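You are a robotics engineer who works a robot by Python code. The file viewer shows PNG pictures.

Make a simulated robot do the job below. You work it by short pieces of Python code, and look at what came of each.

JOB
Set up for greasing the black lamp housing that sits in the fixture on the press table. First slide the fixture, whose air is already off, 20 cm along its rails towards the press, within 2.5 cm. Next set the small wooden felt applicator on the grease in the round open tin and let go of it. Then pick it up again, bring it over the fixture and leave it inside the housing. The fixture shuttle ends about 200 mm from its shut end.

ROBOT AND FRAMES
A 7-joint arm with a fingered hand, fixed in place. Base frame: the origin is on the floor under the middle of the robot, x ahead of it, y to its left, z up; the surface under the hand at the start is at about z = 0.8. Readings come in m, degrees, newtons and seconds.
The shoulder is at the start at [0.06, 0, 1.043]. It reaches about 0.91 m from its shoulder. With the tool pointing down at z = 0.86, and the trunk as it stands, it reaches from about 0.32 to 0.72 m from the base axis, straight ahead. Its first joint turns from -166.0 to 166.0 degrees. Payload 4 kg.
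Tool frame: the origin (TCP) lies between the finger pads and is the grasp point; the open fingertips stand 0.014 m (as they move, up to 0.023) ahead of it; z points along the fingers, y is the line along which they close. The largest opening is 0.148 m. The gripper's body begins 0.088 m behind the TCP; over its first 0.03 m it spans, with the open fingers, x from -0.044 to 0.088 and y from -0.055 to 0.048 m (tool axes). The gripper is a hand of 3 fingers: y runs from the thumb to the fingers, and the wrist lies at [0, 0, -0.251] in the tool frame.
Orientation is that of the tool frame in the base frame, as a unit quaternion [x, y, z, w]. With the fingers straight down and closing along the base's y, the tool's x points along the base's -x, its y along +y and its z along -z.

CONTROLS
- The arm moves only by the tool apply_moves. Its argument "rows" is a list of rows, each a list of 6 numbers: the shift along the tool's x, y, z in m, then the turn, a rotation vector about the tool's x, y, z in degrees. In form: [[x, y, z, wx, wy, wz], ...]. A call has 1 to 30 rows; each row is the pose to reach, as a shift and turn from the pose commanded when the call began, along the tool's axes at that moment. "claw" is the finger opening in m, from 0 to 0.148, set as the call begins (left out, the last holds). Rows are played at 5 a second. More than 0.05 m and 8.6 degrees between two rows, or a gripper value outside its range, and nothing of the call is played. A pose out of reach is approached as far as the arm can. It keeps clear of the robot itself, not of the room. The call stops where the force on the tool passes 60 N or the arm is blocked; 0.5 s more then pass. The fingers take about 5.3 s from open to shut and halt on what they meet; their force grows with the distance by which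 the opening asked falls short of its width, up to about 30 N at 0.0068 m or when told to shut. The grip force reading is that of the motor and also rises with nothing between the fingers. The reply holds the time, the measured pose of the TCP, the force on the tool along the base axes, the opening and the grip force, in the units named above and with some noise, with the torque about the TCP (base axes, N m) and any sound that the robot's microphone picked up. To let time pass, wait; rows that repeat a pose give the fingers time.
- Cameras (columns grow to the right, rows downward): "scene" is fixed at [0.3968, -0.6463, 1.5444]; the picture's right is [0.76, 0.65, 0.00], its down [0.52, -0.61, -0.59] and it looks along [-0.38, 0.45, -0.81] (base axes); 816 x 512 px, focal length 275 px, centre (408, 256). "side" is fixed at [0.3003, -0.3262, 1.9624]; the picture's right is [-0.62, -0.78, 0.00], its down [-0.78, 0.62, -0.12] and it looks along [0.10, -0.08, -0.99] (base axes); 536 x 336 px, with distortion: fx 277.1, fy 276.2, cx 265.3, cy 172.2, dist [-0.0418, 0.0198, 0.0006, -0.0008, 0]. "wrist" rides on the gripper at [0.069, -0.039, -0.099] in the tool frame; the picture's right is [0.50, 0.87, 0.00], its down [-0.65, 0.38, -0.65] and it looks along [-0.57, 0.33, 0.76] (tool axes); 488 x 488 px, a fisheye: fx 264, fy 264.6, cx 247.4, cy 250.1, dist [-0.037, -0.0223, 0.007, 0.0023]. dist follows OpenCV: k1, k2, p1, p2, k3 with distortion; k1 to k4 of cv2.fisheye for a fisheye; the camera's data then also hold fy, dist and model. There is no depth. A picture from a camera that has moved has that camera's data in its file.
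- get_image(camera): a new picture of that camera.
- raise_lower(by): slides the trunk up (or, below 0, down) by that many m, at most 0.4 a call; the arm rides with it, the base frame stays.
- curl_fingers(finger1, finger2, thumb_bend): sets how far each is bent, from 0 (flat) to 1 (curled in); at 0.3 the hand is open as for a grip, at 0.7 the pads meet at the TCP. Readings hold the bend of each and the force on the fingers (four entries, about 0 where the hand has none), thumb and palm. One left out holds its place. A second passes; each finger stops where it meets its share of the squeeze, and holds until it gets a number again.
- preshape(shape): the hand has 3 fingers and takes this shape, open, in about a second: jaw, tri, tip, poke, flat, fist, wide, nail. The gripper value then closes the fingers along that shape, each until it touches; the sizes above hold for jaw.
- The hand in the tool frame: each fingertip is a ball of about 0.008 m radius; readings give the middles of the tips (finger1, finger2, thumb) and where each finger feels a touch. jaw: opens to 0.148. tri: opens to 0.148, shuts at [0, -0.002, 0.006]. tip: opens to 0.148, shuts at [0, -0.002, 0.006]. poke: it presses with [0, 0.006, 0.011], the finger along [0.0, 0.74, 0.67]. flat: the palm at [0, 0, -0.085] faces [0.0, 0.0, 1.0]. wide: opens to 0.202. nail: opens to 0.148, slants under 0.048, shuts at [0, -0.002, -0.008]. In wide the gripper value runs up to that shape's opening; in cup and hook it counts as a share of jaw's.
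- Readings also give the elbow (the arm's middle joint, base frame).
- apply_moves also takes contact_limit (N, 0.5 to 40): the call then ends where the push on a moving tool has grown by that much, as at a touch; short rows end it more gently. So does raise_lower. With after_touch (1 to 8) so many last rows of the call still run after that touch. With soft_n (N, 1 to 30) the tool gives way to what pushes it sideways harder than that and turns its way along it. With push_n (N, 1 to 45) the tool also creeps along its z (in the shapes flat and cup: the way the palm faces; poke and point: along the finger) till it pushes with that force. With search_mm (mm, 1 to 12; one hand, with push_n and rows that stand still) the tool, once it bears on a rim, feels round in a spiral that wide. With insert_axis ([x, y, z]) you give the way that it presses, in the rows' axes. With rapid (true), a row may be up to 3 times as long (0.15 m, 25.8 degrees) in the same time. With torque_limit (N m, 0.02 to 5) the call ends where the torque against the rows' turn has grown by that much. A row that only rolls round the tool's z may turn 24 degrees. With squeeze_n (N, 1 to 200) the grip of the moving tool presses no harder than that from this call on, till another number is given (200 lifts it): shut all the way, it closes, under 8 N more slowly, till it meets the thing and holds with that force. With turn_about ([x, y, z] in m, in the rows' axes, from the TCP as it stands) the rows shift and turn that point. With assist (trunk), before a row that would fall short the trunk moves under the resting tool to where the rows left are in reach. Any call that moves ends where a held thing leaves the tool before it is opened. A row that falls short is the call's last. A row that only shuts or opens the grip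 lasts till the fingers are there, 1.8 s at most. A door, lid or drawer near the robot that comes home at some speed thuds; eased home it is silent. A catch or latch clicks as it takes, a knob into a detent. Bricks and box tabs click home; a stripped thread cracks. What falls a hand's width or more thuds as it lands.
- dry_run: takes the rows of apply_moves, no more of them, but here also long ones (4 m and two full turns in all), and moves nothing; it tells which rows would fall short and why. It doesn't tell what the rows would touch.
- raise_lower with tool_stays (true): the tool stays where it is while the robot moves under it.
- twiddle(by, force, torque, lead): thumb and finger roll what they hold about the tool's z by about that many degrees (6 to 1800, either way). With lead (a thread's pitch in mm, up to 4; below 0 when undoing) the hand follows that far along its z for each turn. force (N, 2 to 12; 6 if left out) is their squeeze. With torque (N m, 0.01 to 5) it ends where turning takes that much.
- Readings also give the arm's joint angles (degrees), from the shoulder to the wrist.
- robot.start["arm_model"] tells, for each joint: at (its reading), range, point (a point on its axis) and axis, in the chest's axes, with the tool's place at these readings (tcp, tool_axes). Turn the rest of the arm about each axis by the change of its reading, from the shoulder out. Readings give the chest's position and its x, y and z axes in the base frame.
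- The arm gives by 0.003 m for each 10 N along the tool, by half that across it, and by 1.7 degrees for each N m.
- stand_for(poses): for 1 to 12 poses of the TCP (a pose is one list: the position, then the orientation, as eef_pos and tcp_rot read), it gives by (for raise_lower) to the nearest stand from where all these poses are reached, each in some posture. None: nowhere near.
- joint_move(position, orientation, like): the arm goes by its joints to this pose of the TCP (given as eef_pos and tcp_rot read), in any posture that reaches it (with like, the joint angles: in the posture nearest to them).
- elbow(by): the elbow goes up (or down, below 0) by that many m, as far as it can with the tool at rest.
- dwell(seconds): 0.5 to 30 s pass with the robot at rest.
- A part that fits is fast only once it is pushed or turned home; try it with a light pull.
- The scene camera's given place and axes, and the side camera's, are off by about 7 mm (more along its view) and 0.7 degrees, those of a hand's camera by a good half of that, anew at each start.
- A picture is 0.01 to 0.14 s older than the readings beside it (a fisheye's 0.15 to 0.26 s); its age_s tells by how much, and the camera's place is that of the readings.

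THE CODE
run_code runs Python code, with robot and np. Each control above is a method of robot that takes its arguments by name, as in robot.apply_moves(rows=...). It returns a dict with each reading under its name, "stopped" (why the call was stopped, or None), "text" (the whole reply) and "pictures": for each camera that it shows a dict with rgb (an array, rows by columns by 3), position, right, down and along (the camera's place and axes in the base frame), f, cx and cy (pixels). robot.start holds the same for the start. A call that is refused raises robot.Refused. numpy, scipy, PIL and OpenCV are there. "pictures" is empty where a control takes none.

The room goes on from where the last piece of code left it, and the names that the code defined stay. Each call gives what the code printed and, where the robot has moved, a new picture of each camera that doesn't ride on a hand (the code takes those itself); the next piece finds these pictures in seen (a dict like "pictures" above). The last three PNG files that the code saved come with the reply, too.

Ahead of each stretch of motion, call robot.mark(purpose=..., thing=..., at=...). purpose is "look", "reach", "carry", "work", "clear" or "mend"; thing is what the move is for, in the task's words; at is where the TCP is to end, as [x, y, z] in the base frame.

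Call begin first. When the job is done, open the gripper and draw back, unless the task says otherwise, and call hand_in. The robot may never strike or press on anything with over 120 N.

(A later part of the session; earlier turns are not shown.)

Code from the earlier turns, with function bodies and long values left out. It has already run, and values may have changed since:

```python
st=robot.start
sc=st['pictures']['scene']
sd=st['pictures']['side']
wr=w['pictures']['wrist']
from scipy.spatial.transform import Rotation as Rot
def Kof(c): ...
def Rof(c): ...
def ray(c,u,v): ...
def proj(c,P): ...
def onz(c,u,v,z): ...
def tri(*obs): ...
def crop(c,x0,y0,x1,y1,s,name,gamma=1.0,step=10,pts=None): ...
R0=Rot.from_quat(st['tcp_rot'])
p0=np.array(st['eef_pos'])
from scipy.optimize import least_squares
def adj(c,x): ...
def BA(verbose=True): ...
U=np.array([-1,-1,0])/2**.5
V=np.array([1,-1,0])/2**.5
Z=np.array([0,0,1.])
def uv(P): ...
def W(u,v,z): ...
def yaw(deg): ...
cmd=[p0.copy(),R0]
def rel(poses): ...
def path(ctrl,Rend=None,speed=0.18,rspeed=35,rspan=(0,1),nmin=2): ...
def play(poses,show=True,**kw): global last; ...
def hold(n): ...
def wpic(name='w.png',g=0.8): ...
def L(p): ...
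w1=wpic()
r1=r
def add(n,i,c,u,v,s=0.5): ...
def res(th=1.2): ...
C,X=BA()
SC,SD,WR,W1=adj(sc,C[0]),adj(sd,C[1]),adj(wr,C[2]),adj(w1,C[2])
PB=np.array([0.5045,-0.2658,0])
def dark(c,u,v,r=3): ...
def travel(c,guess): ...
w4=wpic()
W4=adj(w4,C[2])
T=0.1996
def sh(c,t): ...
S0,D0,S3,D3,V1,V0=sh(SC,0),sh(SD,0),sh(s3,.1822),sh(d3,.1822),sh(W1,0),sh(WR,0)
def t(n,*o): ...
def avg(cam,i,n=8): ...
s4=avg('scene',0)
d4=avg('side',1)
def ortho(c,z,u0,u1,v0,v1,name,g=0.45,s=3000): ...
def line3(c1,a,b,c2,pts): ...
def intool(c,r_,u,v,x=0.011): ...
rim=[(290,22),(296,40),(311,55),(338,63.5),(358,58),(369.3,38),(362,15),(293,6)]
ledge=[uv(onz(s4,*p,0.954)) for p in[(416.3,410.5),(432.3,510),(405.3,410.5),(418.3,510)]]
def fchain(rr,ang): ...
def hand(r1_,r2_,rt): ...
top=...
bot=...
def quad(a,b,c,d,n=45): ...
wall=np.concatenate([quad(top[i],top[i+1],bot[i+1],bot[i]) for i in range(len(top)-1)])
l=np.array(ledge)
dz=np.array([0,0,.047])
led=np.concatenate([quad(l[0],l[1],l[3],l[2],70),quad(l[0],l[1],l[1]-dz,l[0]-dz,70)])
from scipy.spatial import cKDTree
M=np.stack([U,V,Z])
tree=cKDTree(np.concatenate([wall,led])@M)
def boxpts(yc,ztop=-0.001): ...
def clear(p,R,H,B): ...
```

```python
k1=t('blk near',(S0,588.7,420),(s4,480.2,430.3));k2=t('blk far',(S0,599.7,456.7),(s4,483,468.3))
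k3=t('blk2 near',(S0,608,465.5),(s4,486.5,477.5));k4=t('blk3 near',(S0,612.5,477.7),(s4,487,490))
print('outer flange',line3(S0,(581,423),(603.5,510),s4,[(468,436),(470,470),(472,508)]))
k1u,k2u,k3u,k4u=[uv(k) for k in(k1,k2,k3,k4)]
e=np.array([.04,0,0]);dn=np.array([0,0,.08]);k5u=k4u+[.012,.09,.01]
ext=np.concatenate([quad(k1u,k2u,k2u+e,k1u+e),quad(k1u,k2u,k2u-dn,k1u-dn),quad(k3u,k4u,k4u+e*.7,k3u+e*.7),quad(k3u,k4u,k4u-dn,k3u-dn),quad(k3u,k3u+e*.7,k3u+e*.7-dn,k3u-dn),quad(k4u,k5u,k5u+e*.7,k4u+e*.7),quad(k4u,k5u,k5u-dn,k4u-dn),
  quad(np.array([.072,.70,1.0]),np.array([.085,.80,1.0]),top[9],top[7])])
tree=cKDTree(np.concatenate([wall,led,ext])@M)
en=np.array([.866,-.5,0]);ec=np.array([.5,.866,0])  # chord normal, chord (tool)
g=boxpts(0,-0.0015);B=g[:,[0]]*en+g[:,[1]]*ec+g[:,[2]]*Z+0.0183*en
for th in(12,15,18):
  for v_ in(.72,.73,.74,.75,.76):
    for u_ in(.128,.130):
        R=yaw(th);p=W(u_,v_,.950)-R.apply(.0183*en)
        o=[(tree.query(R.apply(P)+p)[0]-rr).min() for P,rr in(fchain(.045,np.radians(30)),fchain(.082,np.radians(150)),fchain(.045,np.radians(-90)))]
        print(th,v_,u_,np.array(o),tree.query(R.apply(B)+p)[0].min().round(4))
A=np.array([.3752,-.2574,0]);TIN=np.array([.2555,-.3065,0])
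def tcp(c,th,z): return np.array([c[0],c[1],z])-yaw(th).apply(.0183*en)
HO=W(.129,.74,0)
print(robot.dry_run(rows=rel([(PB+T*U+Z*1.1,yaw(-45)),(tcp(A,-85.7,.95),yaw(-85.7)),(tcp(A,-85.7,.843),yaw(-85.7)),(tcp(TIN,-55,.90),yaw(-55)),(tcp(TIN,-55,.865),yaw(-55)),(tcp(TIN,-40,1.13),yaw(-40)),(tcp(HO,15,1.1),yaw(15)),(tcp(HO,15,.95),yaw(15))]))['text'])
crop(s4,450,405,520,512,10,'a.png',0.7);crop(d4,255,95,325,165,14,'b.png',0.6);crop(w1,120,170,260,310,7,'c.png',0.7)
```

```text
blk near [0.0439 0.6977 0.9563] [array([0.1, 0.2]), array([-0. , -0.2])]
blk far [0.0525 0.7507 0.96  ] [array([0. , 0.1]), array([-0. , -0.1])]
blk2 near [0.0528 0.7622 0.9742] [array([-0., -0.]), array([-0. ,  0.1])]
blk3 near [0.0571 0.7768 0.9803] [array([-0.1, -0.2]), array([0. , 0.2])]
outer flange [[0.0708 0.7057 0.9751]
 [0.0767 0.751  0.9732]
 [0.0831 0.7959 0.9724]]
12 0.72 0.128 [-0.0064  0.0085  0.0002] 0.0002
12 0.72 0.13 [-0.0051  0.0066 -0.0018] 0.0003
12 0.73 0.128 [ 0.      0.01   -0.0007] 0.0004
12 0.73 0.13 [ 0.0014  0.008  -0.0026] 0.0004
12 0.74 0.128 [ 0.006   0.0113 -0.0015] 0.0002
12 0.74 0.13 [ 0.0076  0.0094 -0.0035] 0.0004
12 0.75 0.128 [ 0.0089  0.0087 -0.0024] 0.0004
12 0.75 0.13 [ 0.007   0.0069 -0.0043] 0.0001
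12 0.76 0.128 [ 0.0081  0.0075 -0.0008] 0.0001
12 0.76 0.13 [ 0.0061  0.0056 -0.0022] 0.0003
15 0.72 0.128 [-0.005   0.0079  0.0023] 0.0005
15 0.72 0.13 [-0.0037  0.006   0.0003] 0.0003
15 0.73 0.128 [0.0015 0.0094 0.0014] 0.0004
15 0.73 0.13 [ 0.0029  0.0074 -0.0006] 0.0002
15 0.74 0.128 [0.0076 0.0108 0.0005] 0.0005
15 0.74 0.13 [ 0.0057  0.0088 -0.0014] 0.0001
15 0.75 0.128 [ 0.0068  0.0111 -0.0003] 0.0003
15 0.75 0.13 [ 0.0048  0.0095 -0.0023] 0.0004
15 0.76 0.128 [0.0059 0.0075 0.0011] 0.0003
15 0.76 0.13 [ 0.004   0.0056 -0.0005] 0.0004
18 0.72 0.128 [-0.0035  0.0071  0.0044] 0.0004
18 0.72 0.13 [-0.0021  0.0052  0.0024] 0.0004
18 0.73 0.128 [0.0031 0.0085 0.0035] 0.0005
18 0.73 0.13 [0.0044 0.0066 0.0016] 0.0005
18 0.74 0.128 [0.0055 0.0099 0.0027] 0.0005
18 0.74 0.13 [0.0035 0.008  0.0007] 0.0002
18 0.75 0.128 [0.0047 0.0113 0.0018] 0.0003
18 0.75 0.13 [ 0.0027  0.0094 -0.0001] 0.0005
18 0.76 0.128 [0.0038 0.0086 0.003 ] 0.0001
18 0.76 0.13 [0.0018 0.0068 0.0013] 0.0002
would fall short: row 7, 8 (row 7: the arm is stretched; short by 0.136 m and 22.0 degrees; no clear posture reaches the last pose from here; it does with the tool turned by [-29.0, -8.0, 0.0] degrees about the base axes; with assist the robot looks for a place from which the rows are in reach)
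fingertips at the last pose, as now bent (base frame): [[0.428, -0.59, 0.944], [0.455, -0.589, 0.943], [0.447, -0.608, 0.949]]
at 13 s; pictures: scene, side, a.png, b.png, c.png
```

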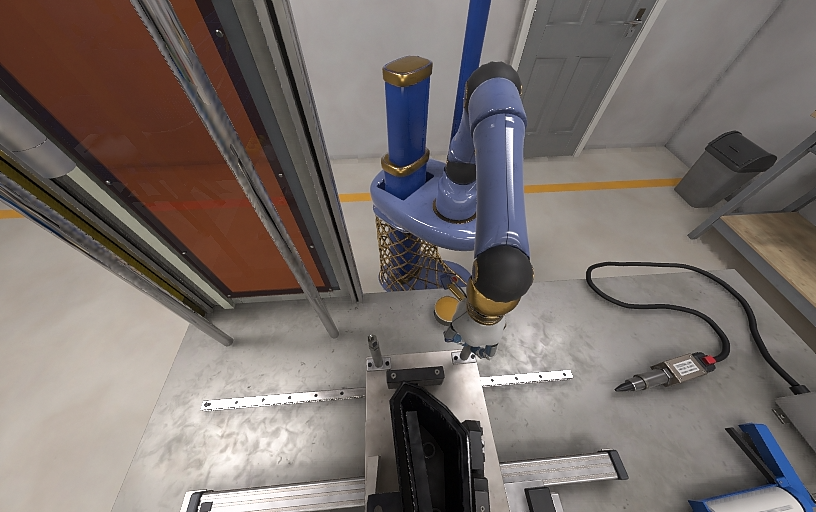

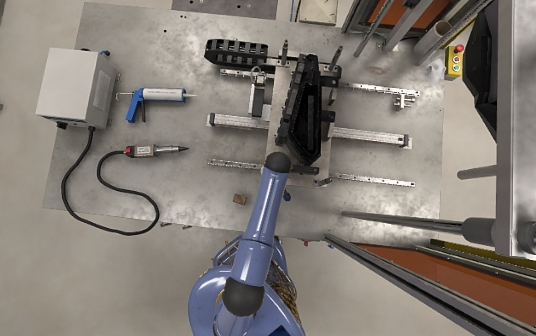

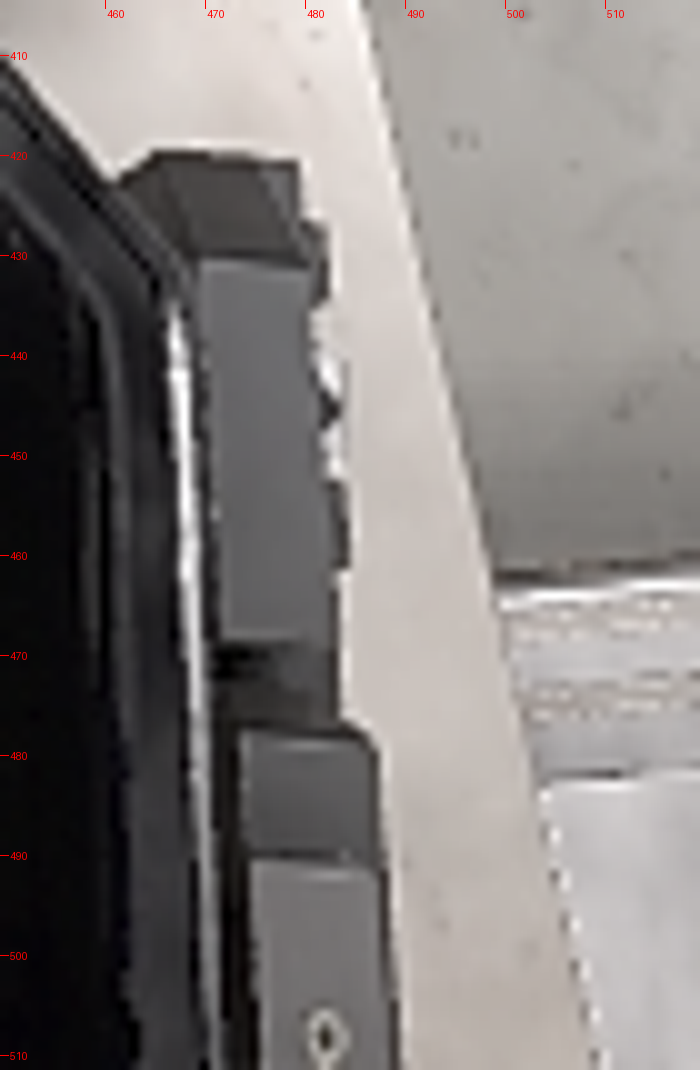

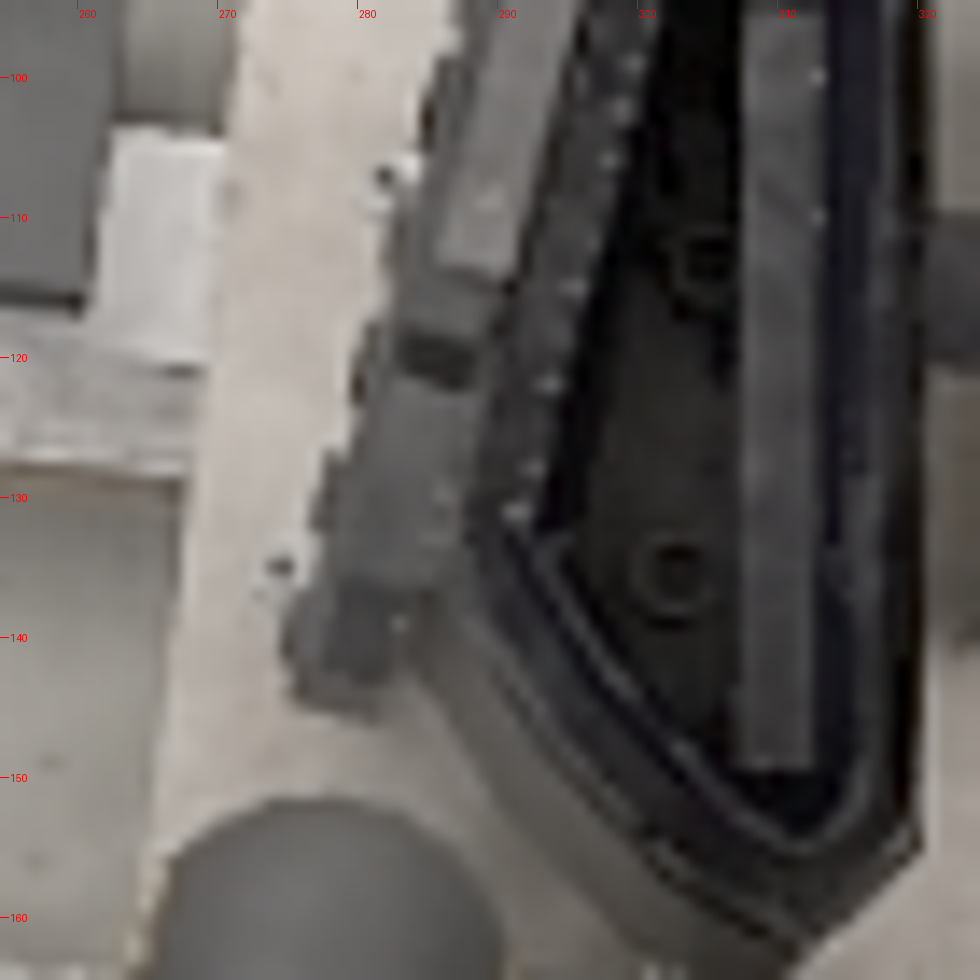

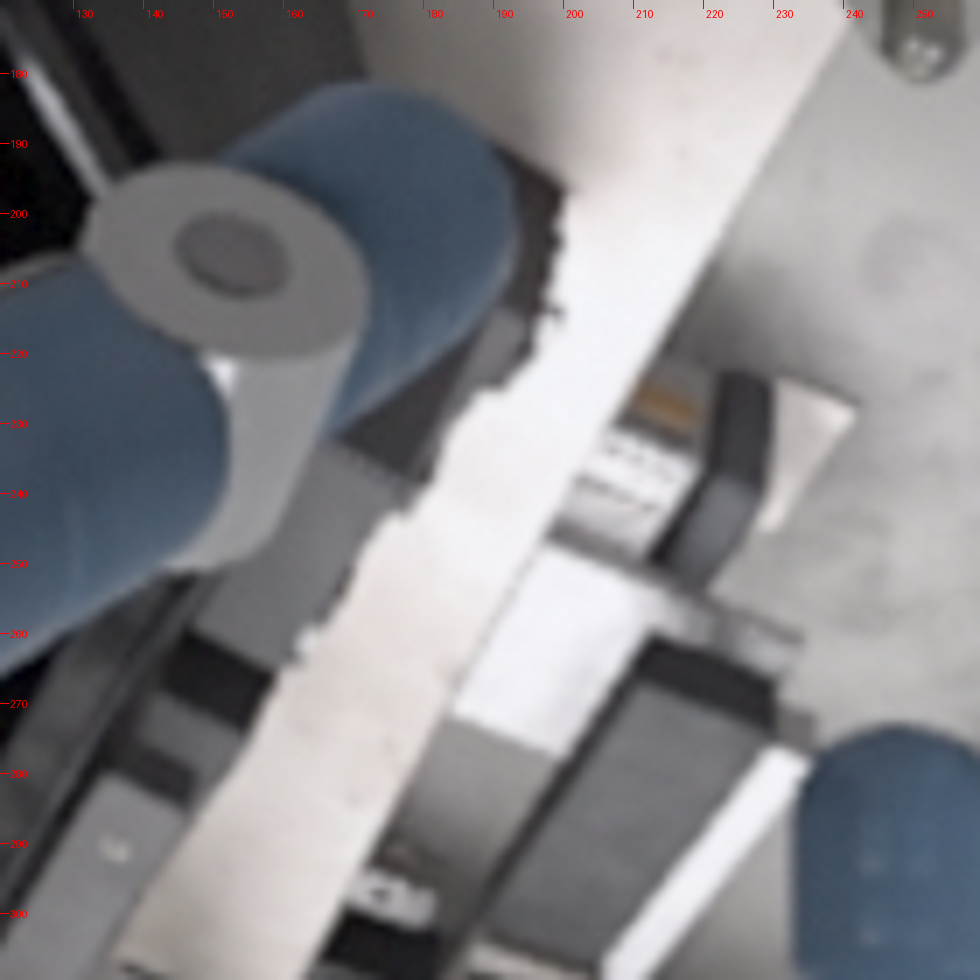

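```python
from scipy.optimize import differential_evolution
ext=np.concatenate([ext[:-2025],quad(np.array([.068,.70,.977]),np.array([.081,.80,.977]),top[9]-[0,0,.028],top[7]-[0,0,.025])])
tree=cKDTree(np.concatenate([wall,led,ext])@M)
SH=np.array([.062,0,1.15])
def box2(ztop=-0.0015):
    g=boxpts(0,ztop); f=g[:,2]>ztop+.021; g[f,:2]*=[.93,.95]; return g
g=box2()
cfg={'A-135':(hand(.031,.031,.031),g+[0,.0035,0],-135),'A45':(hand(.031,.031,.031),g+[0,.0035,0],45),
     'C15':(hand(.041,.082,.041),g[:,[0]]*en+g[:,[1]]*ec+g[:,[2]]*Z+0.0183*en,15),
     'C195':(hand(.041,.082,.041),g[:,[0]]*en+g[:,[1]]*ec+g[:,[2]]*Z+0.0183*en,195)}
def pose(x,B,y0):
    R=Rot.from_rotvec(U*np.radians(x[4]))*Rot.from_rotvec(V*np.radians(x[5]))*yaw(y0+x[3])
    c=(B.max(0)+B.min(0))/2
    return W(*x[:3])-R.apply(c),R
best={}
for nm,(H,B,y0) in cfg.items():
    def cost(x):
        p,R=pose(x,B,y0);pen=0
        for dz_ in(0,.015,.03):
            a,b=clear(p+dz_*Z,R,H,B);pen+=max(0,.003-a)+3*max(0,.0022-b)
        pen+=max(0,np.linalg.norm(p+R.apply([0,0,-.251])-SH)-.645)
        return x[2]+30*pen
    s=differential_evolution(cost,[(.118,.14),(.69,.77),(.925,1.02),(-15,15),(-35,35),(-15,15)],seed=1,maxiter=45,popsize=9,polish=False,tol=1e-4)
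    p,R=pose(s.x,B,y0);best[nm]=s.x
    print(nm,s.x,round(s.fun,4),np.round(clear(p,R,H,B),4),'low',(R.apply(B)+p)[:,2].min().round(4),'axis',uv(R.apply(Z)))
```

```text
A-135 [ 0.1353  0.7091  0.9818 12.5284 14.8972 -1.155 ] 0.9818 [0.003  0.0024] low 0.9542 axis [ 0.0202  0.257  -0.9662]
A45 [  0.1387   0.7256   0.9839 -14.7054  17.0714  -3.4769] 0.9839 [0.0031 0.0023] low 0.9562 axis [ 0.0606  0.293  -0.9542]
C15 [ 0.1283  0.7358  0.9583 -3.1107 27.0621 13.7167] 0.9583 [0.0037 0.0025] low 0.9258 axis [-0.2371  0.442  -0.8651]
C195 [  0.1372   0.7199   0.9793  14.3144  12.835  -12.2854] 0.9793 [0.0035 0.0022] low 0.9511 axis [ 0.2128  0.2171 -0.9527]
at 13 s; pictures: none, as the robot has not moved
```

```python
H,B,y0=cfg['C15']
def cost(x):
    p,R=pose(x,B,y0);pen=0
    for dz_ in(0,.02):
        a,b=clear(p+dz_*Z,R,H,B);pen+=max(0,.003-a)+3*max(0,.0016-b)
    q=uv(R.apply(B)+p)
    pen+=max(0,np.where(q[:,2]<.954,q[:,0]-(.154-(q[:,1]-.6584)*.0875),-1).max())+max(0,((.109+(q[:,1]-.725)*.107-(q[:,2]-.907)*.175)-q[:,0]).max())
    pen+=max(0,np.linalg.norm(p+R.apply([0,0,-.251])-SH)-.645)
    return x[2]+10*pen
for seed in(1,2):
    s=differential_evolution(cost,[(.122,.134),(.72,.78),(.925,.98),(-8,8),(15,32),(-8,12)],seed=seed,maxiter=90,popsize=10,polish=False,tol=1e-5)
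    p,R=pose(s.x,B,y0)
    print(s.x,round(s.fun,4),np.round(clear(p,R,H,B),4),'low',(R.apply(B)+p)[:,2].min().round(4),'axis',uv(R.apply(Z)))
    print(robot.stand_for(poses=[L(p)+L(R.as_quat()),L(p-R.apply(Z)*.13)+L(R.as_quat()),L(p+Z*.12)+L(R.as_quat()),L(tcp(TIN,-55,.97))+L(yaw(-55).as_quat())])['text'])
```

```text
[ 0.1288  0.7377  0.9386  4.527  15.6276 -1.1059] 0.9387 [0.0033 0.0016] low 0.9111 axis [ 0.0193  0.2693 -0.9629]
by: None
[ 0.1289  0.7357  0.9389  4.9365 15.186  -0.8852] 0.9389 [0.0031 0.0017] low 0.9116 axis [ 0.0154  0.2619 -0.965 ]
by: None
at 13 s; pictures: scene, side
```

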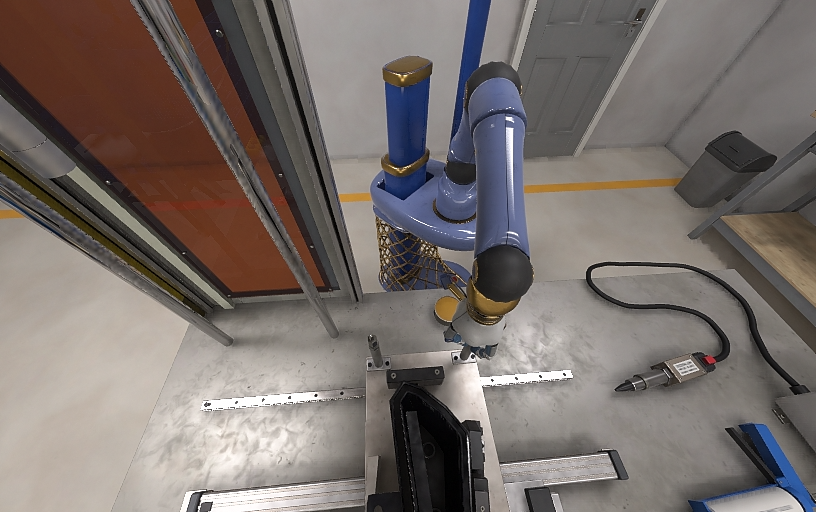

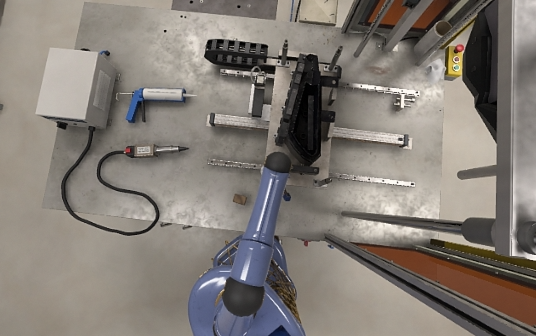

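```python
for pit in(15,18,21,25,30):
    o=[]
    for v_,z_ in((.738,.939),(.73,1.0),(.725,1.05)):
        p,R=pose([.1288,v_,z_,3,pit,-1],B,15)
        o.append((robot.stand_for(poses=[L(p)+L(R.as_quat())])['text'],np.linalg.norm(p+R.apply([0,0,-.251])-SH).round(3)))
    print(pit,o)
am=st['arm_model']
def fk(q,chest=np.array([.002,0,1.0424])):
    R=Rot.identity();tt=np.zeros(3);pts=[]
    for a,pt,ax,qi in zip(am['at'],am['point'],am['axis'],q):
        pt=np.array(pt);pts.append(R.apply(pt)+tt+chest)
        Ri=Rot.from_rotvec(np.array(ax)*np.radians(qi-a)); tt=tt+R.apply(pt-Ri.apply(pt)); R=R*Ri
    return R.apply(am['tcp'])+tt+chest,R*Rot.from_matrix(np.array(am['tool_axes']).T),np.array(pts)
print(fk(r1['joint angles'])[0],r1['eef_pos'])
for j4 in(2,10,20,30): P=fk([57,60,0,j4,0,60,0])[2];print(j4,np.linalg.norm(P[5]-P[1]))
def ik(p,R,q0,zc):
    f=lambda q:np.r_[(fk(q,np.array([.002,0,zc]))[0]-p)*1000,(fk(q)[1].inv()*R).as_rotvec()*300,(q-q0)*.01]
    s=least_squares(f,q0);return s.x.round(1),np.abs(s.fun[:6]).max().round(2)
for pit in(18,22):
    p,R=pose([.1288,.738,.939,3,pit,-1],B,15);print(ik(p,R,np.array([57,60,3,40,0,60,-160.]),1.15))
```

```text
15 [('by: None', np.float64(0.643)), ('by: None', np.float64(0.643)), ('by: None', np.float64(0.649))]
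18 [('by: None', np.float64(0.629)), ('by: None', np.float64(0.629)), ('by: None', np.float64(0.635))]
21 [('by: 0.1', np.float64(0.616)), ('by: 0.1', np.float64(0.616)), ('by: 0.1', np.float64(0.621))]
25 [('by: 0.1', np.float64(0.599)), ('by: 0.1', np.float64(0.598)), ('by: 0.1', np.float64(0.603))]
30 [('by: 0.1', np.float64(0.578)), ('by: 0.1', np.float64(0.576)), ('by: 0.1', np.float64(0.581))]
[ 0.5088 -0.2684  1.1105] [0.5064, -0.2677, 1.1106]
2 0.6612079929388249
10 0.6638818573798597
20 0.6626778242273381
30 0.6564326352439427
(array([  60.5,   61.5,    4.2,   49.7,   -0.5,   51.1, -166.7]), np.float64(0.0))
(array([  61.8,   57.9,    5.4,   58.3,   -0.1,   42.3, -167.5]), np.float64(0.0))
at 13 s; pictures: scene, side
```

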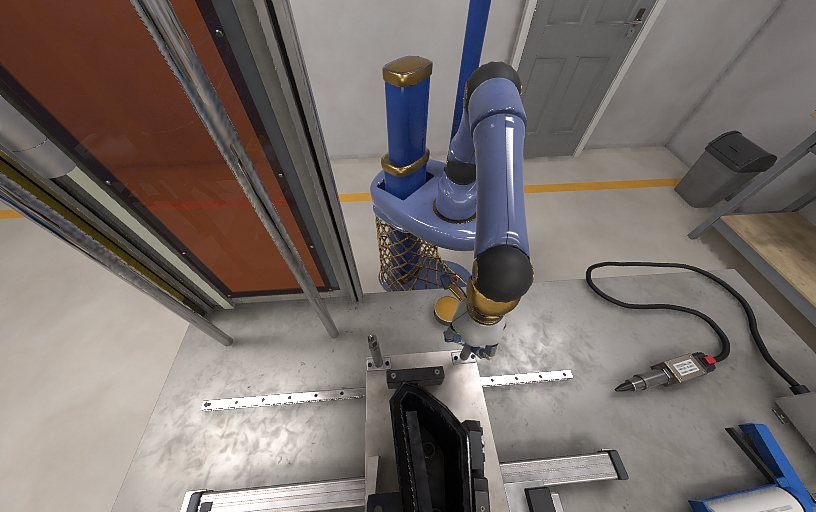

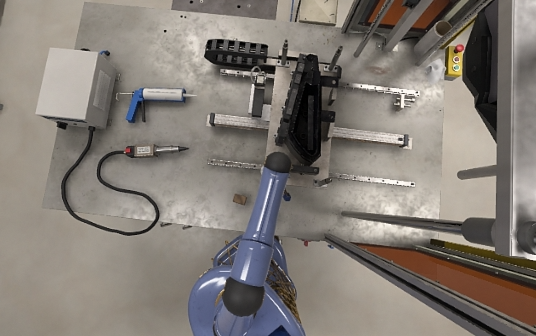

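```python
en=np.array([-.866,-.5,0]);ec=np.array([-.5,.866,0])  # thumb + finger2 pinch
c0=PB+T*U+Z*.983
save=list(cmd)
ps=[(cmd[0]+(c0-cmd[0])*a,cmd[1]) for a in(.3,.7,.95,1)]
cmd[0]=c0
d105=np.array([np.cos(np.radians(105)),np.sin(np.radians(105)),0])
pa=tcp(A,-25.7,.905)
ps+=path([c0+Z*.09,c0+Z*.08+d105*.03,pa+Z*.16+d105*.02,pa+Z*.08,pa],yaw(-25.7),speed=.11,rspan=(.35,.9))
cmd[:]=save
post=np.array([PB+T*U+Z*z for z in np.arange(.88,1.055,.003)]);pr=np.where(post[:,2]>1.036,.005,.012)
for k,(p,R) in enumerate(ps):
    rr=min(.082,.0157+.014*max(0,(k+1)*.2-.3));P,rad=hand(rr,rr,rr)
    print(k,p,(np.linalg.norm((R.apply(P)+p)[:,None]-post[None],axis=2)-rad[:,None]-pr[None]).min().round(4))
print(robot.dry_run(rows=rel(ps))['text'])
```

```text
0 [ 0.3533 -0.417   0.983 ] -0.0049
1 [ 0.359  -0.4113  0.983 ] -0.005
2 [ 0.3626 -0.4077  0.983 ] -0.0006
3 [ 0.3634 -0.4069  0.983 ] 0.0027
4 [ 0.3634 -0.4069  0.9857] 0.0055
5 [ 0.3633 -0.4068  0.9934] 0.0082
6 [ 0.3631 -0.4058  1.006 ] 0.0105
7 [ 0.3626 -0.402   1.0231] 0.0112
8 [ 0.3616 -0.3902  1.0406] 0.0093
9 [ 0.3606 -0.3711  1.0502] 0.0127
10 [ 0.3601 -0.3496  1.0527] 0.0243
11 [ 0.3599 -0.3281  1.0505] 0.038
12 [ 0.3601 -0.3073  1.0448] 0.0516
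13 [ 0.3606 -0.2878  1.0355] 0.0638
14 [ 0.3613 -0.2706  1.0224] 0.0739
15 [ 0.3622 -0.2571  1.0056] 0.0811
16 [ 0.3631 -0.2482  0.9859] 0.0854
17 [ 0.3639 -0.2436  0.9648] 0.0873
18 [ 0.3644 -0.242   0.9437] 0.0866
19 [ 0.3647 -0.242   0.9266] 0.0851
20 [ 0.3649 -0.2422  0.9144] 0.0832
21 [ 0.3649 -0.2423  0.9072] 0.0815
22 [ 0.3649 -0.2423  0.905 ] 0.0799
every row is in reach
fingertips at the last pose, as now bent (base frame): [[0.36, -0.222, 0.899], [0.381, -0.239, 0.898], [0.363, -0.248, 0.904]]
at 13 s; pictures: scene, side
```

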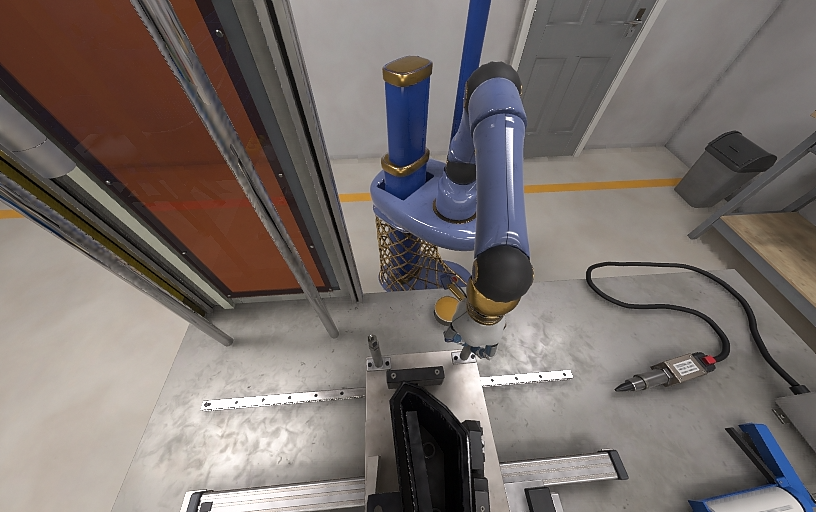

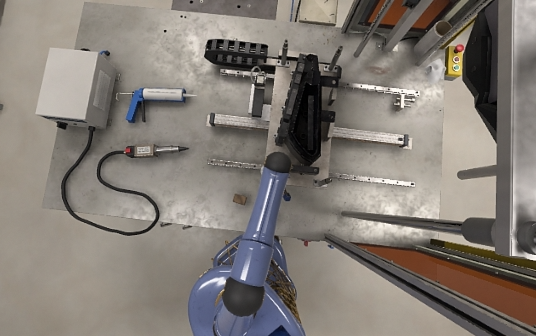

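```python
robot.mark(purpose='clear',thing='fixture',at=L(c0))
r=play(ps[:4],claw=0.04)
if not r['stopped']:
    robot.mark(purpose='reach',thing='felt applicator',at=L(tcp(A,-25.7,.843)))
    r=play(ps[4:],claw=0.148)
r5=r;w5=wpic();W5=adj(w5,C[2])
crop(W5,160,130,300,260,7,'a.png',.8,pts=[X['a%d'%i] for i in(1,2,3,4)])
```

```text
t: 15.3
eef_pos: [0.3616, -0.4088, 0.9839]
tcp_rot: [0.382, 0.924, 0.0, 0.0]
wrist_force: [0.2, -0.1, 0.6]
ft_torque: [0.0, -0.01, -0.01]
grip_width: 0.0413
grasp_force: 0.0
shape: jaw
bend: [0.59, 0.59, 0.58]
finger forces: [0.0, 0.1, 0.0, 0.0, 0.0, 0.1]
fingertips: [[0.0239, 0.0134, 0.0061], [-0.0241, 0.0145, 0.0065], [0.0004, -0.028, 0.0059]]
joint angles: [55.8, 28.9, 3.5, 82.9, -1.8, 68.4, -97.2]
elbow: [0.1739, -0.1603, 1.3205]
joints allow a turn about the tool's z of: [310.0, -110.0]
trunk travel left (down, up): [-0.478, 0.112]
chest position: [0.0006, 0.0015, 1.0436]
chest axes: [[1.0, 0.0, 0.0], [0.0, 1.0, 0.0001], [0.0, -0.0001, 1.0]]
t: 20.0
eef_pos: [0.3649, -0.2429, 0.9057]
tcp_rot: [0.222, 0.975, -0.001, -0.001]
wrist_force: [-0.1, -0.3, 0.6]
ft_torque: [0.01, 0.0, 0.02]
grip_width: 0.1478
grasp_force: 0.0
shape: jaw
bend: [0.3, 0.3, 0.3]
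finger forces: [0.0, 0.0, 0.1, 0.0, 0.1, 0.0]
fingertips: [[0.0713, 0.0415, 0.0059], [-0.0712, 0.0414, 0.0061], [0.0001, -0.0823, 0.0061]]
joint angles: [49.1, 17.0, 12.4, 117.3, -5.2, 46.2, -98.0]
elbow: [0.152, -0.0947, 1.3538]
joints allow a turn about the tool's z of: [330.0, -120.0]
trunk travel left (down, up): [-0.478, 0.112]
chest position: [0.0007, 0.0016, 1.0439]
chest axes: [[1.0, 0.0, -0.0001], [0.0, 1.0, 0.0], [0.0001, 0.0, 1.0]]
at 20 s; pictures: scene, side, w.png, a.png
```

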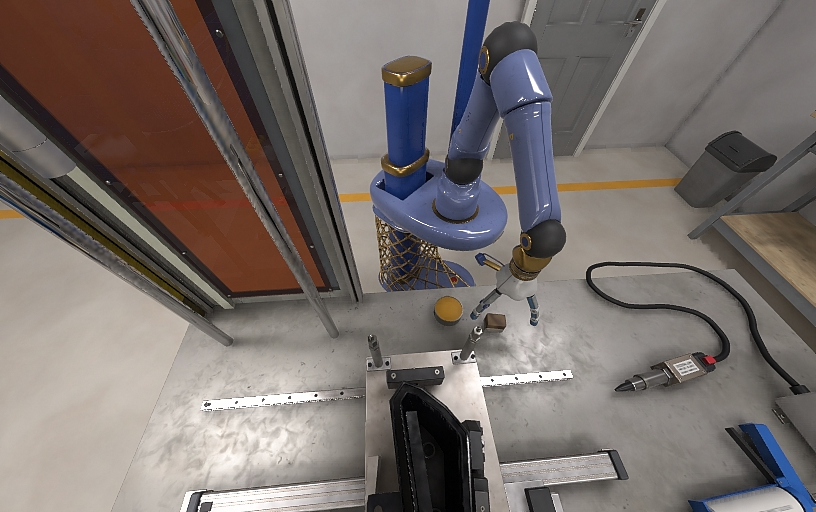

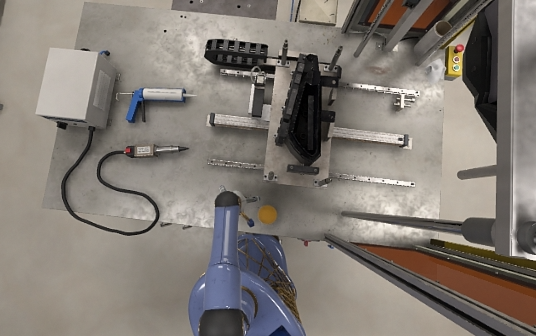

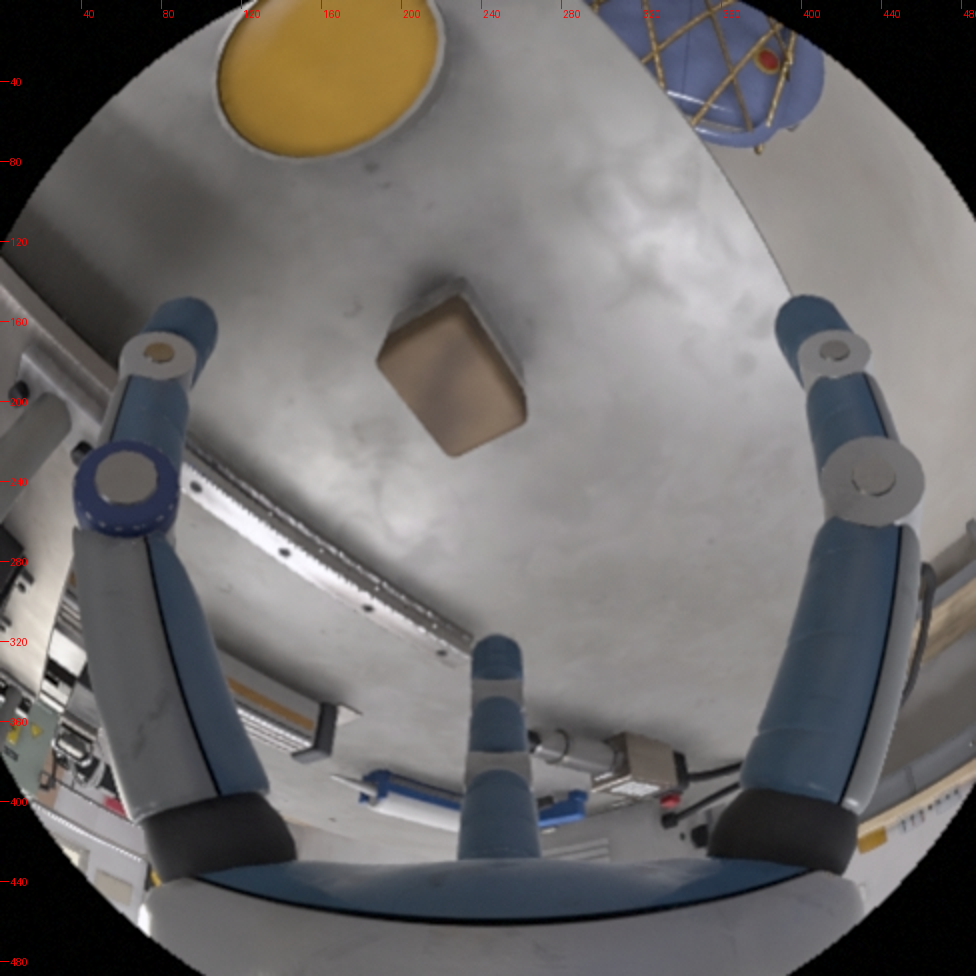

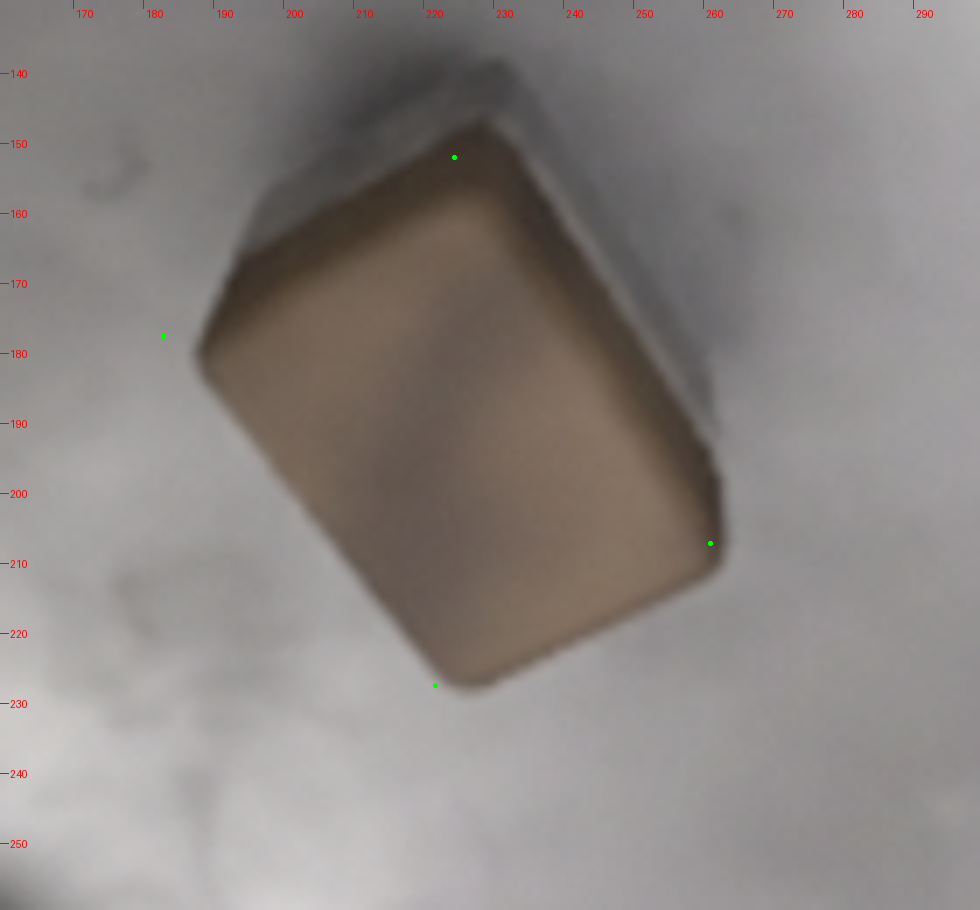

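```python
travel(adj(seen['scene'],C[0]),.2)
c5=[(228,155.5),(264,210.5),(224.7,230),(186.7,180.5)];c4=[(397.5,112),(418,145),(398,162),(375.5,131)]
for i in range(4): add('a%d'%(i+1),2,w5,*c5[i],1.);add('a%d'%(i+1),2,w4,*c4[i],1.)
C2,X2=BA(False);print(C2[:,:3],np.degrees(C2[:,3:]))
for n in('a1','a2','a3','a4','tin','h1','r1','r9','bB1'):print(n,X2[n],X2[n]-X[n])
for cc in(C,C2):
  c=adj(w5,cc[2])
  for z in(.838,.841,.844):
    P=np.array([onz(c,*p,z) for p in c5]);d=P[1]-P[0]+P[2]-P[3]
    print(z,P.mean(0),np.degrees(np.arctan2(d[1],d[0])).round(1),np.linalg.norm(d)/2,np.linalg.norm(P[3]-P[0]+P[2]-P[1])/2)
  print(tri((c,231,137),(adj(w4,cc[2]),379,103),(adj(wr,cc[2]),245,194)),tri((c,197,157),(adj(w4,cc[2]),360,120),(adj(sc,cc[0]),484,330)))
  print('speck',tri((c,185.5,83.5),(adj(w4,cc[2]),342,67),(adj(sd,cc[1]),258,207),(adj(sc,cc[0]),463,319)))
  rim5=[(108.5,40),(117,63),(150,79),(185,71),(210,50),(220,20),(112,19)]
  for z in(0.822,0.827):
    P=np.array([onz(c,*p,z) for p in rim5])[:,:2];s=np.linalg.lstsq(np.c_[2*P,np.ones(len(P))],(P**2).sum(1),rcond=None)[0];print(z,s[:2],np.sqrt(s[2]+s[:2]@s[:2]))
```

```text
bA1 [0.1999 0.0007 0.    ]
bA2 [0.1993 0.0008 0.    ]
[[-0.0037  0.0025  0.0151]
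 [ 0.0027  0.003  -0.0019]
 [-0.0012  0.0005  0.0007]] [[ 0.4168  0.4606 -0.1037]
 [-0.5809  0.0715  0.1308]
 [-0.2396  0.1748  0.4734]]
a1 [ 0.3471 -0.2558  0.8455] [0.0016 0.0019 0.0016]
a2 [ 0.3869 -0.2288  0.8456] [0.0014 0.0015 0.0021]
a3 [ 0.4062 -0.2563  0.8454] [0.0008 0.0015 0.0016]
a4 [ 0.3662 -0.2835  0.8451] [0.0014 0.0019 0.0007]
tin [ 0.2571 -0.3052  0.8269] [ 0.0009  0.0025 -0.0002]
h1 [ 0.4666 -0.4232  0.9872] [-0.0004  0.0005 -0.0004]
r1 [ 0.361  -0.4728  0.82  ] [ 0.      0.002  -0.0019]
r9 [ 0.0207 -0.8122  0.82  ] [-0.0015  0.0041 -0.002 ]
bB1 [ 0.4934 -0.2814  0.8818] [0.001  0.0008 0.0001]
0.838 [ 0.381  -0.2557  0.838 ] 34.2 0.05059286918476933 0.03515561175435903
0.841 [ 0.3793 -0.2556  0.841 ] 34.2 0.04968333704572212 0.03452360255476844
0.844 [ 0.3777 -0.2554  0.844 ] 34.2 0.04877380490667491 0.0338915933551779
(array([ 0.3456, -0.2565,  0.804 ]), [array([-0.8, -1.2]), array([-0.2,  1. ]), array([0.5, 0.2])]) (array([ 0.3648, -0.2832,  0.8016]), [array([-0.2, -1.2]), array([-0.6,  0.5]), array([ 0.3, -0.2])])
speck (array([ 0.3018, -0.2944,  0.7997]), [array([-1.4, -1.5]), array([-0.5,  1.6]), array([-0.4,  0.3]), array([-0.1, -0. ])])
0.822 [ 0.2552 -0.3081] 0.04104273266135067
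0.827 [ 0.256  -0.3065] 0.0399205829388373
0.838 [ 0.3812 -0.2562  0.838 ] 33.8 0.05078087560849612 0.035116372025762635
0.841 [ 0.3795 -0.2561  0.841 ] 33.8 0.04986699363116814 0.03448439750545487
0.844 [ 0.3778 -0.256   0.844 ] 33.8 0.048953111653840184 0.03385242298514702
(array([ 0.3462, -0.2559,  0.8056]), [array([ 0. , -0.2]), array([0.2, 0.3]), array([ 0. , -0.1])]) (array([ 0.3655, -0.2828,  0.8031]), [array([0.2, 0.2]), array([-0.3, -0. ]), array([ 0. , -0.1])])
speck (array([ 0.3026, -0.2932,  0.8009]), [array([-0.6, -0.5]), array([0.2, 1.2]), array([-0.2,  0.2]), array([-0.3,  0. ])])
0.822 [ 0.2553 -0.3076] 0.040755579649131166
0.827 [ 0.2562 -0.306 ] 0.03964020073560112
at 20 s; pictures: none, as the robot has not moved
```

```python
A=np.array([.3774,-.2557,0]);TIN=np.array([.256,-.3063,0])
pa=tcp(A,-25.9,.8415)
robot.mark(purpose='reach',thing='felt applicator',at=L(pa))
r=play(path([pa],yaw(-25.9),speed=.09),squeeze_n=12)
if not r['stopped']:
    r=robot.curl_fingers(finger2=0.59,thumb_bend=0.59);print(r['text'])
w6=wpic()
```

```text
t: 21.4
eef_pos: [0.367, -0.2411, 0.8422]
tcp_rot: [0.223, 0.975, 0.0, -0.001]
wrist_force: [0.1, -0.9, 1.1]
ft_torque: [0.03, -0.03, 0.03]
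grip_width: 0.1478
grasp_force: 0.1
shape: jaw
bend: [0.3, 0.3, 0.3]
finger forces: [0.1, 0.1, 0.0, 0.0, 0.1, 0.0]
fingertips: [[0.0713, 0.0415, 0.0059], [-0.0712, 0.0414, 0.0061], [0.0001, -0.0823, 0.0061]]
joint angles: [47.2, 24.7, 10.8, 120.0, -8.0, 36.0, -95.2]
elbow: [0.1846, -0.1247, 1.3338]
joints allow a turn about the tool's z of: [330.0, -120.0]
trunk travel left (down, up): [-0.478, 0.112]
chest position: [0.0007, 0.0015, 1.0439]
chest axes: [[1.0, 0.0, -0.0001], [0.0, 1.0, 0.0001], [0.0001, -0.0001, 1.0]]
t: 22.7
eef_pos: [0.367, -0.2412, 0.8426]
tcp_rot: [0.222, 0.975, -0.001, -0.001]
wrist_force: [-0.2, 0.0, 0.9]
mean force: [0.37, -0.23, -0.16]
ft_torque: [0.02, 0.05, -0.03]
grip_width: 0.0987
grasp_force: 0.0
shape: fingers
bend: [0.3, 0.45, 0.35]
finger forces: [0.1, 0.0, 0.1, 0.0, 0.1, 0.1]
fingertips: [[0.0713, 0.0415, 0.0059], [-0.0458, 0.0265, 0.0119], [-0.0001, -0.0464, 0.014]]
joint angles: [47.2, 24.7, 10.8, 120.1, -8.0, 36.0, -95.2]
elbow: [0.1819, -0.1232, 1.332]
trunk travel left (down, up): [-0.478, 0.112]
chest position: [0.0006, 0.0016, 1.0439]
chest axes: [[1.0, 0.0, 0.0], [0.0, 1.0, 0.0], [0.0, 0.0, 1.0]]
at 23 s; pictures: scene, side, w.png
```

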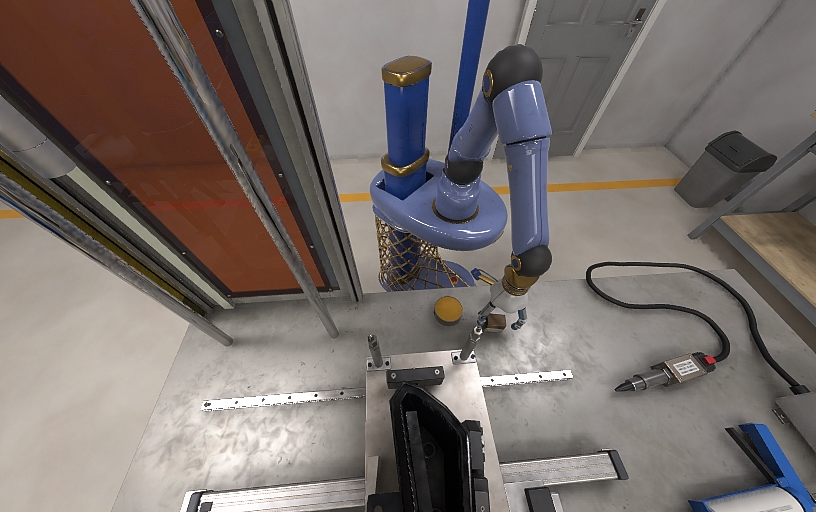

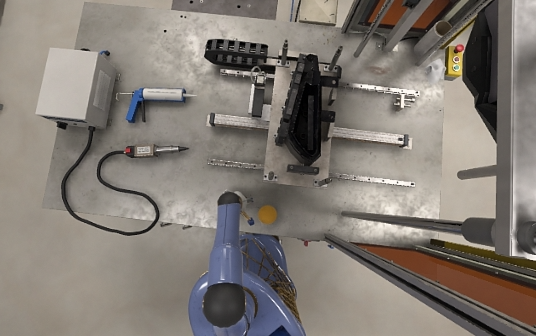

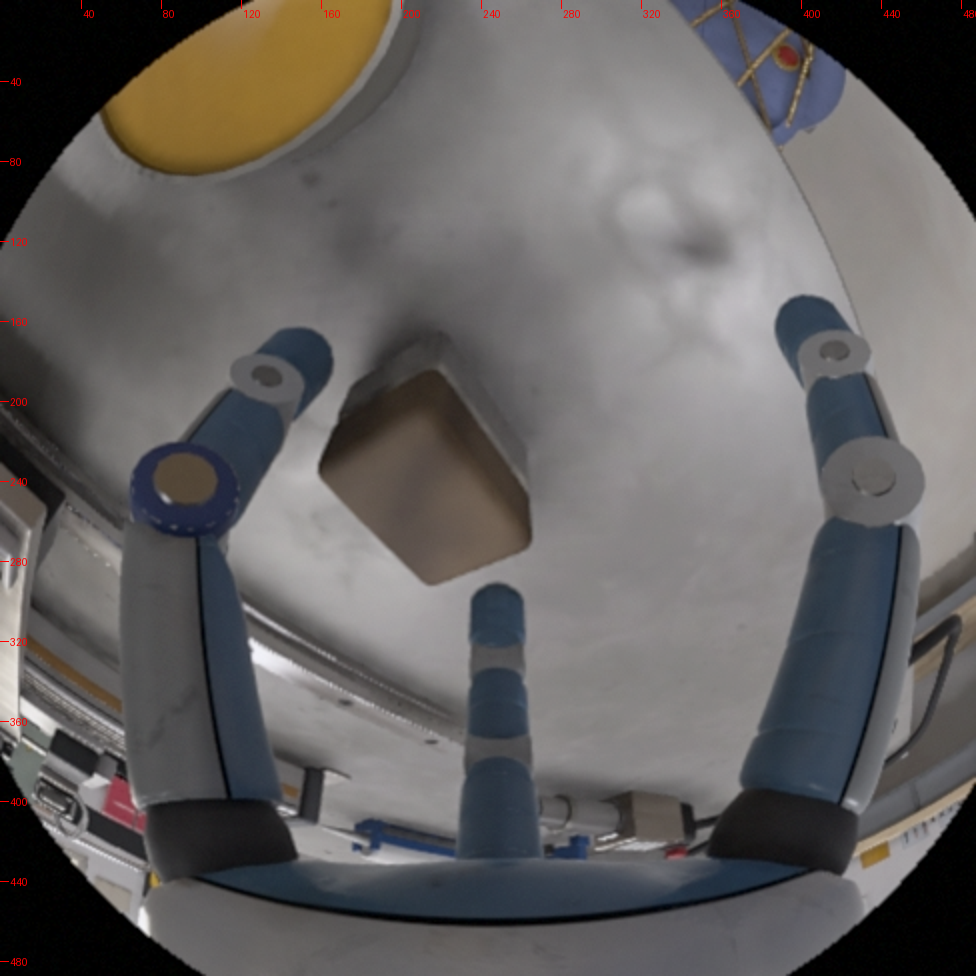

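```python
g_=robot.get_image(camera='wrist');print(g_['text'])
w6=wpic()
d_=robot.dry_run(rows=[[0,0,0,0,0,0]]);print(d_['text'])
```

```text
taken
every row is in reach
fingertips at the last pose, as now bent (base frame): [[0.322, -0.173, 0.836], [0.42, -0.238, 0.83], [0.347, -0.283, 0.829]]
at 23 s; pictures: scene, side, w.png
```

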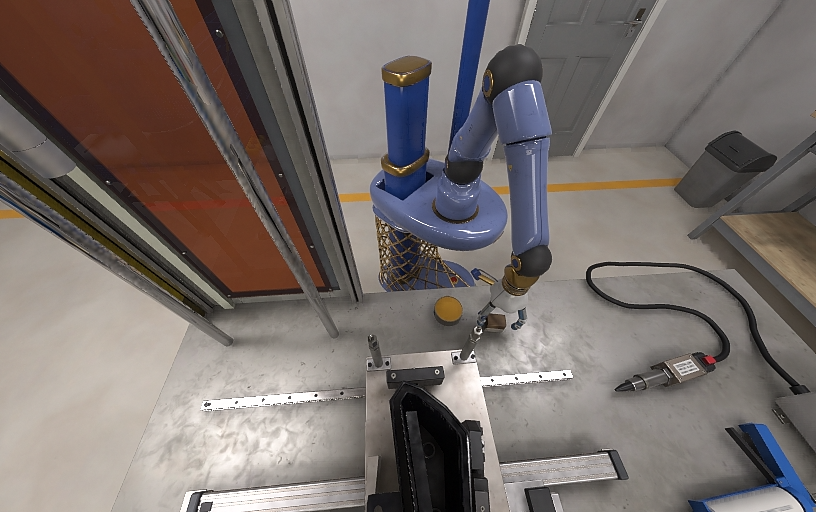

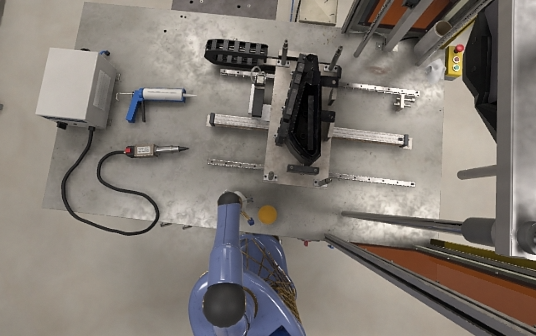

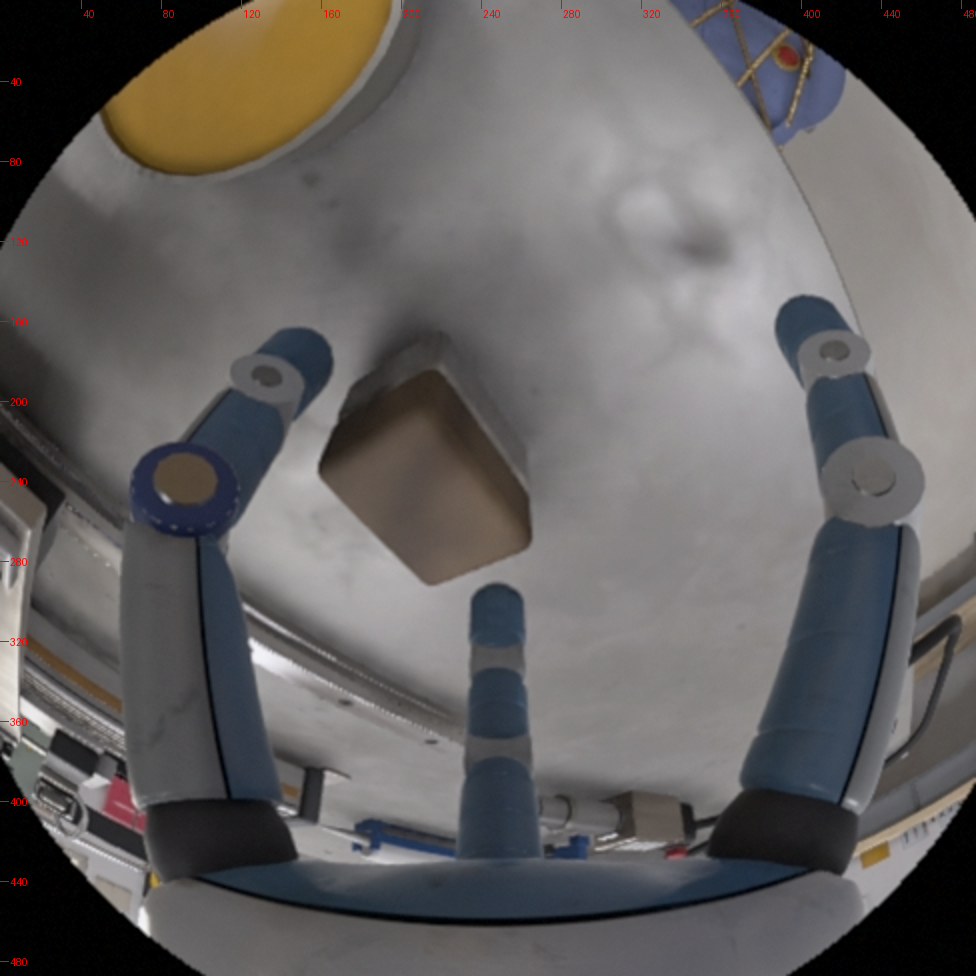

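```python
def wt(r): return Rot.from_quat(r['tcp_rot']).apply(r['fingertips'])+r['eef_pos']
W6=adj(w6,C[2]);print(w6['age_s'],proj(W6,wt(r)))
c6=[(211,201),(267,271),(214.5,294),(158,235)]
for i in range(4): print(tri((W6,*c6[i]),(W5,*c5[i]),(W4,*c4[i])))
crop(W6,100,130,440,350,4,'a.png',.8,step=20,pts=wt(r))
```

```text
0.23 [[397.1763 161.8878]
 [245.1968 290.209 ]
 [162.0833 181.7839]]
(array([ 0.346 , -0.256 ,  0.8468]), [array([ 1.4, -0.6]), array([-1.3, -1.1]), array([0.5, 0.9])])
(array([ 0.385 , -0.2285,  0.8464]), [array([-0.3, -0.6]), array([-0.4, -1.7]), array([0.8, 1.3])])
(array([ 0.4037, -0.2558,  0.8471]), [array([-1. , -1.8]), array([-0.5, -1.8]), array([1.4, 1.9])])
(array([ 0.366 , -0.2829,  0.8452]), [array([-0.5, -1.8]), array([-0.3, -0.8]), array([0.8, 1.3])])
at 23 s; pictures: a.png
```

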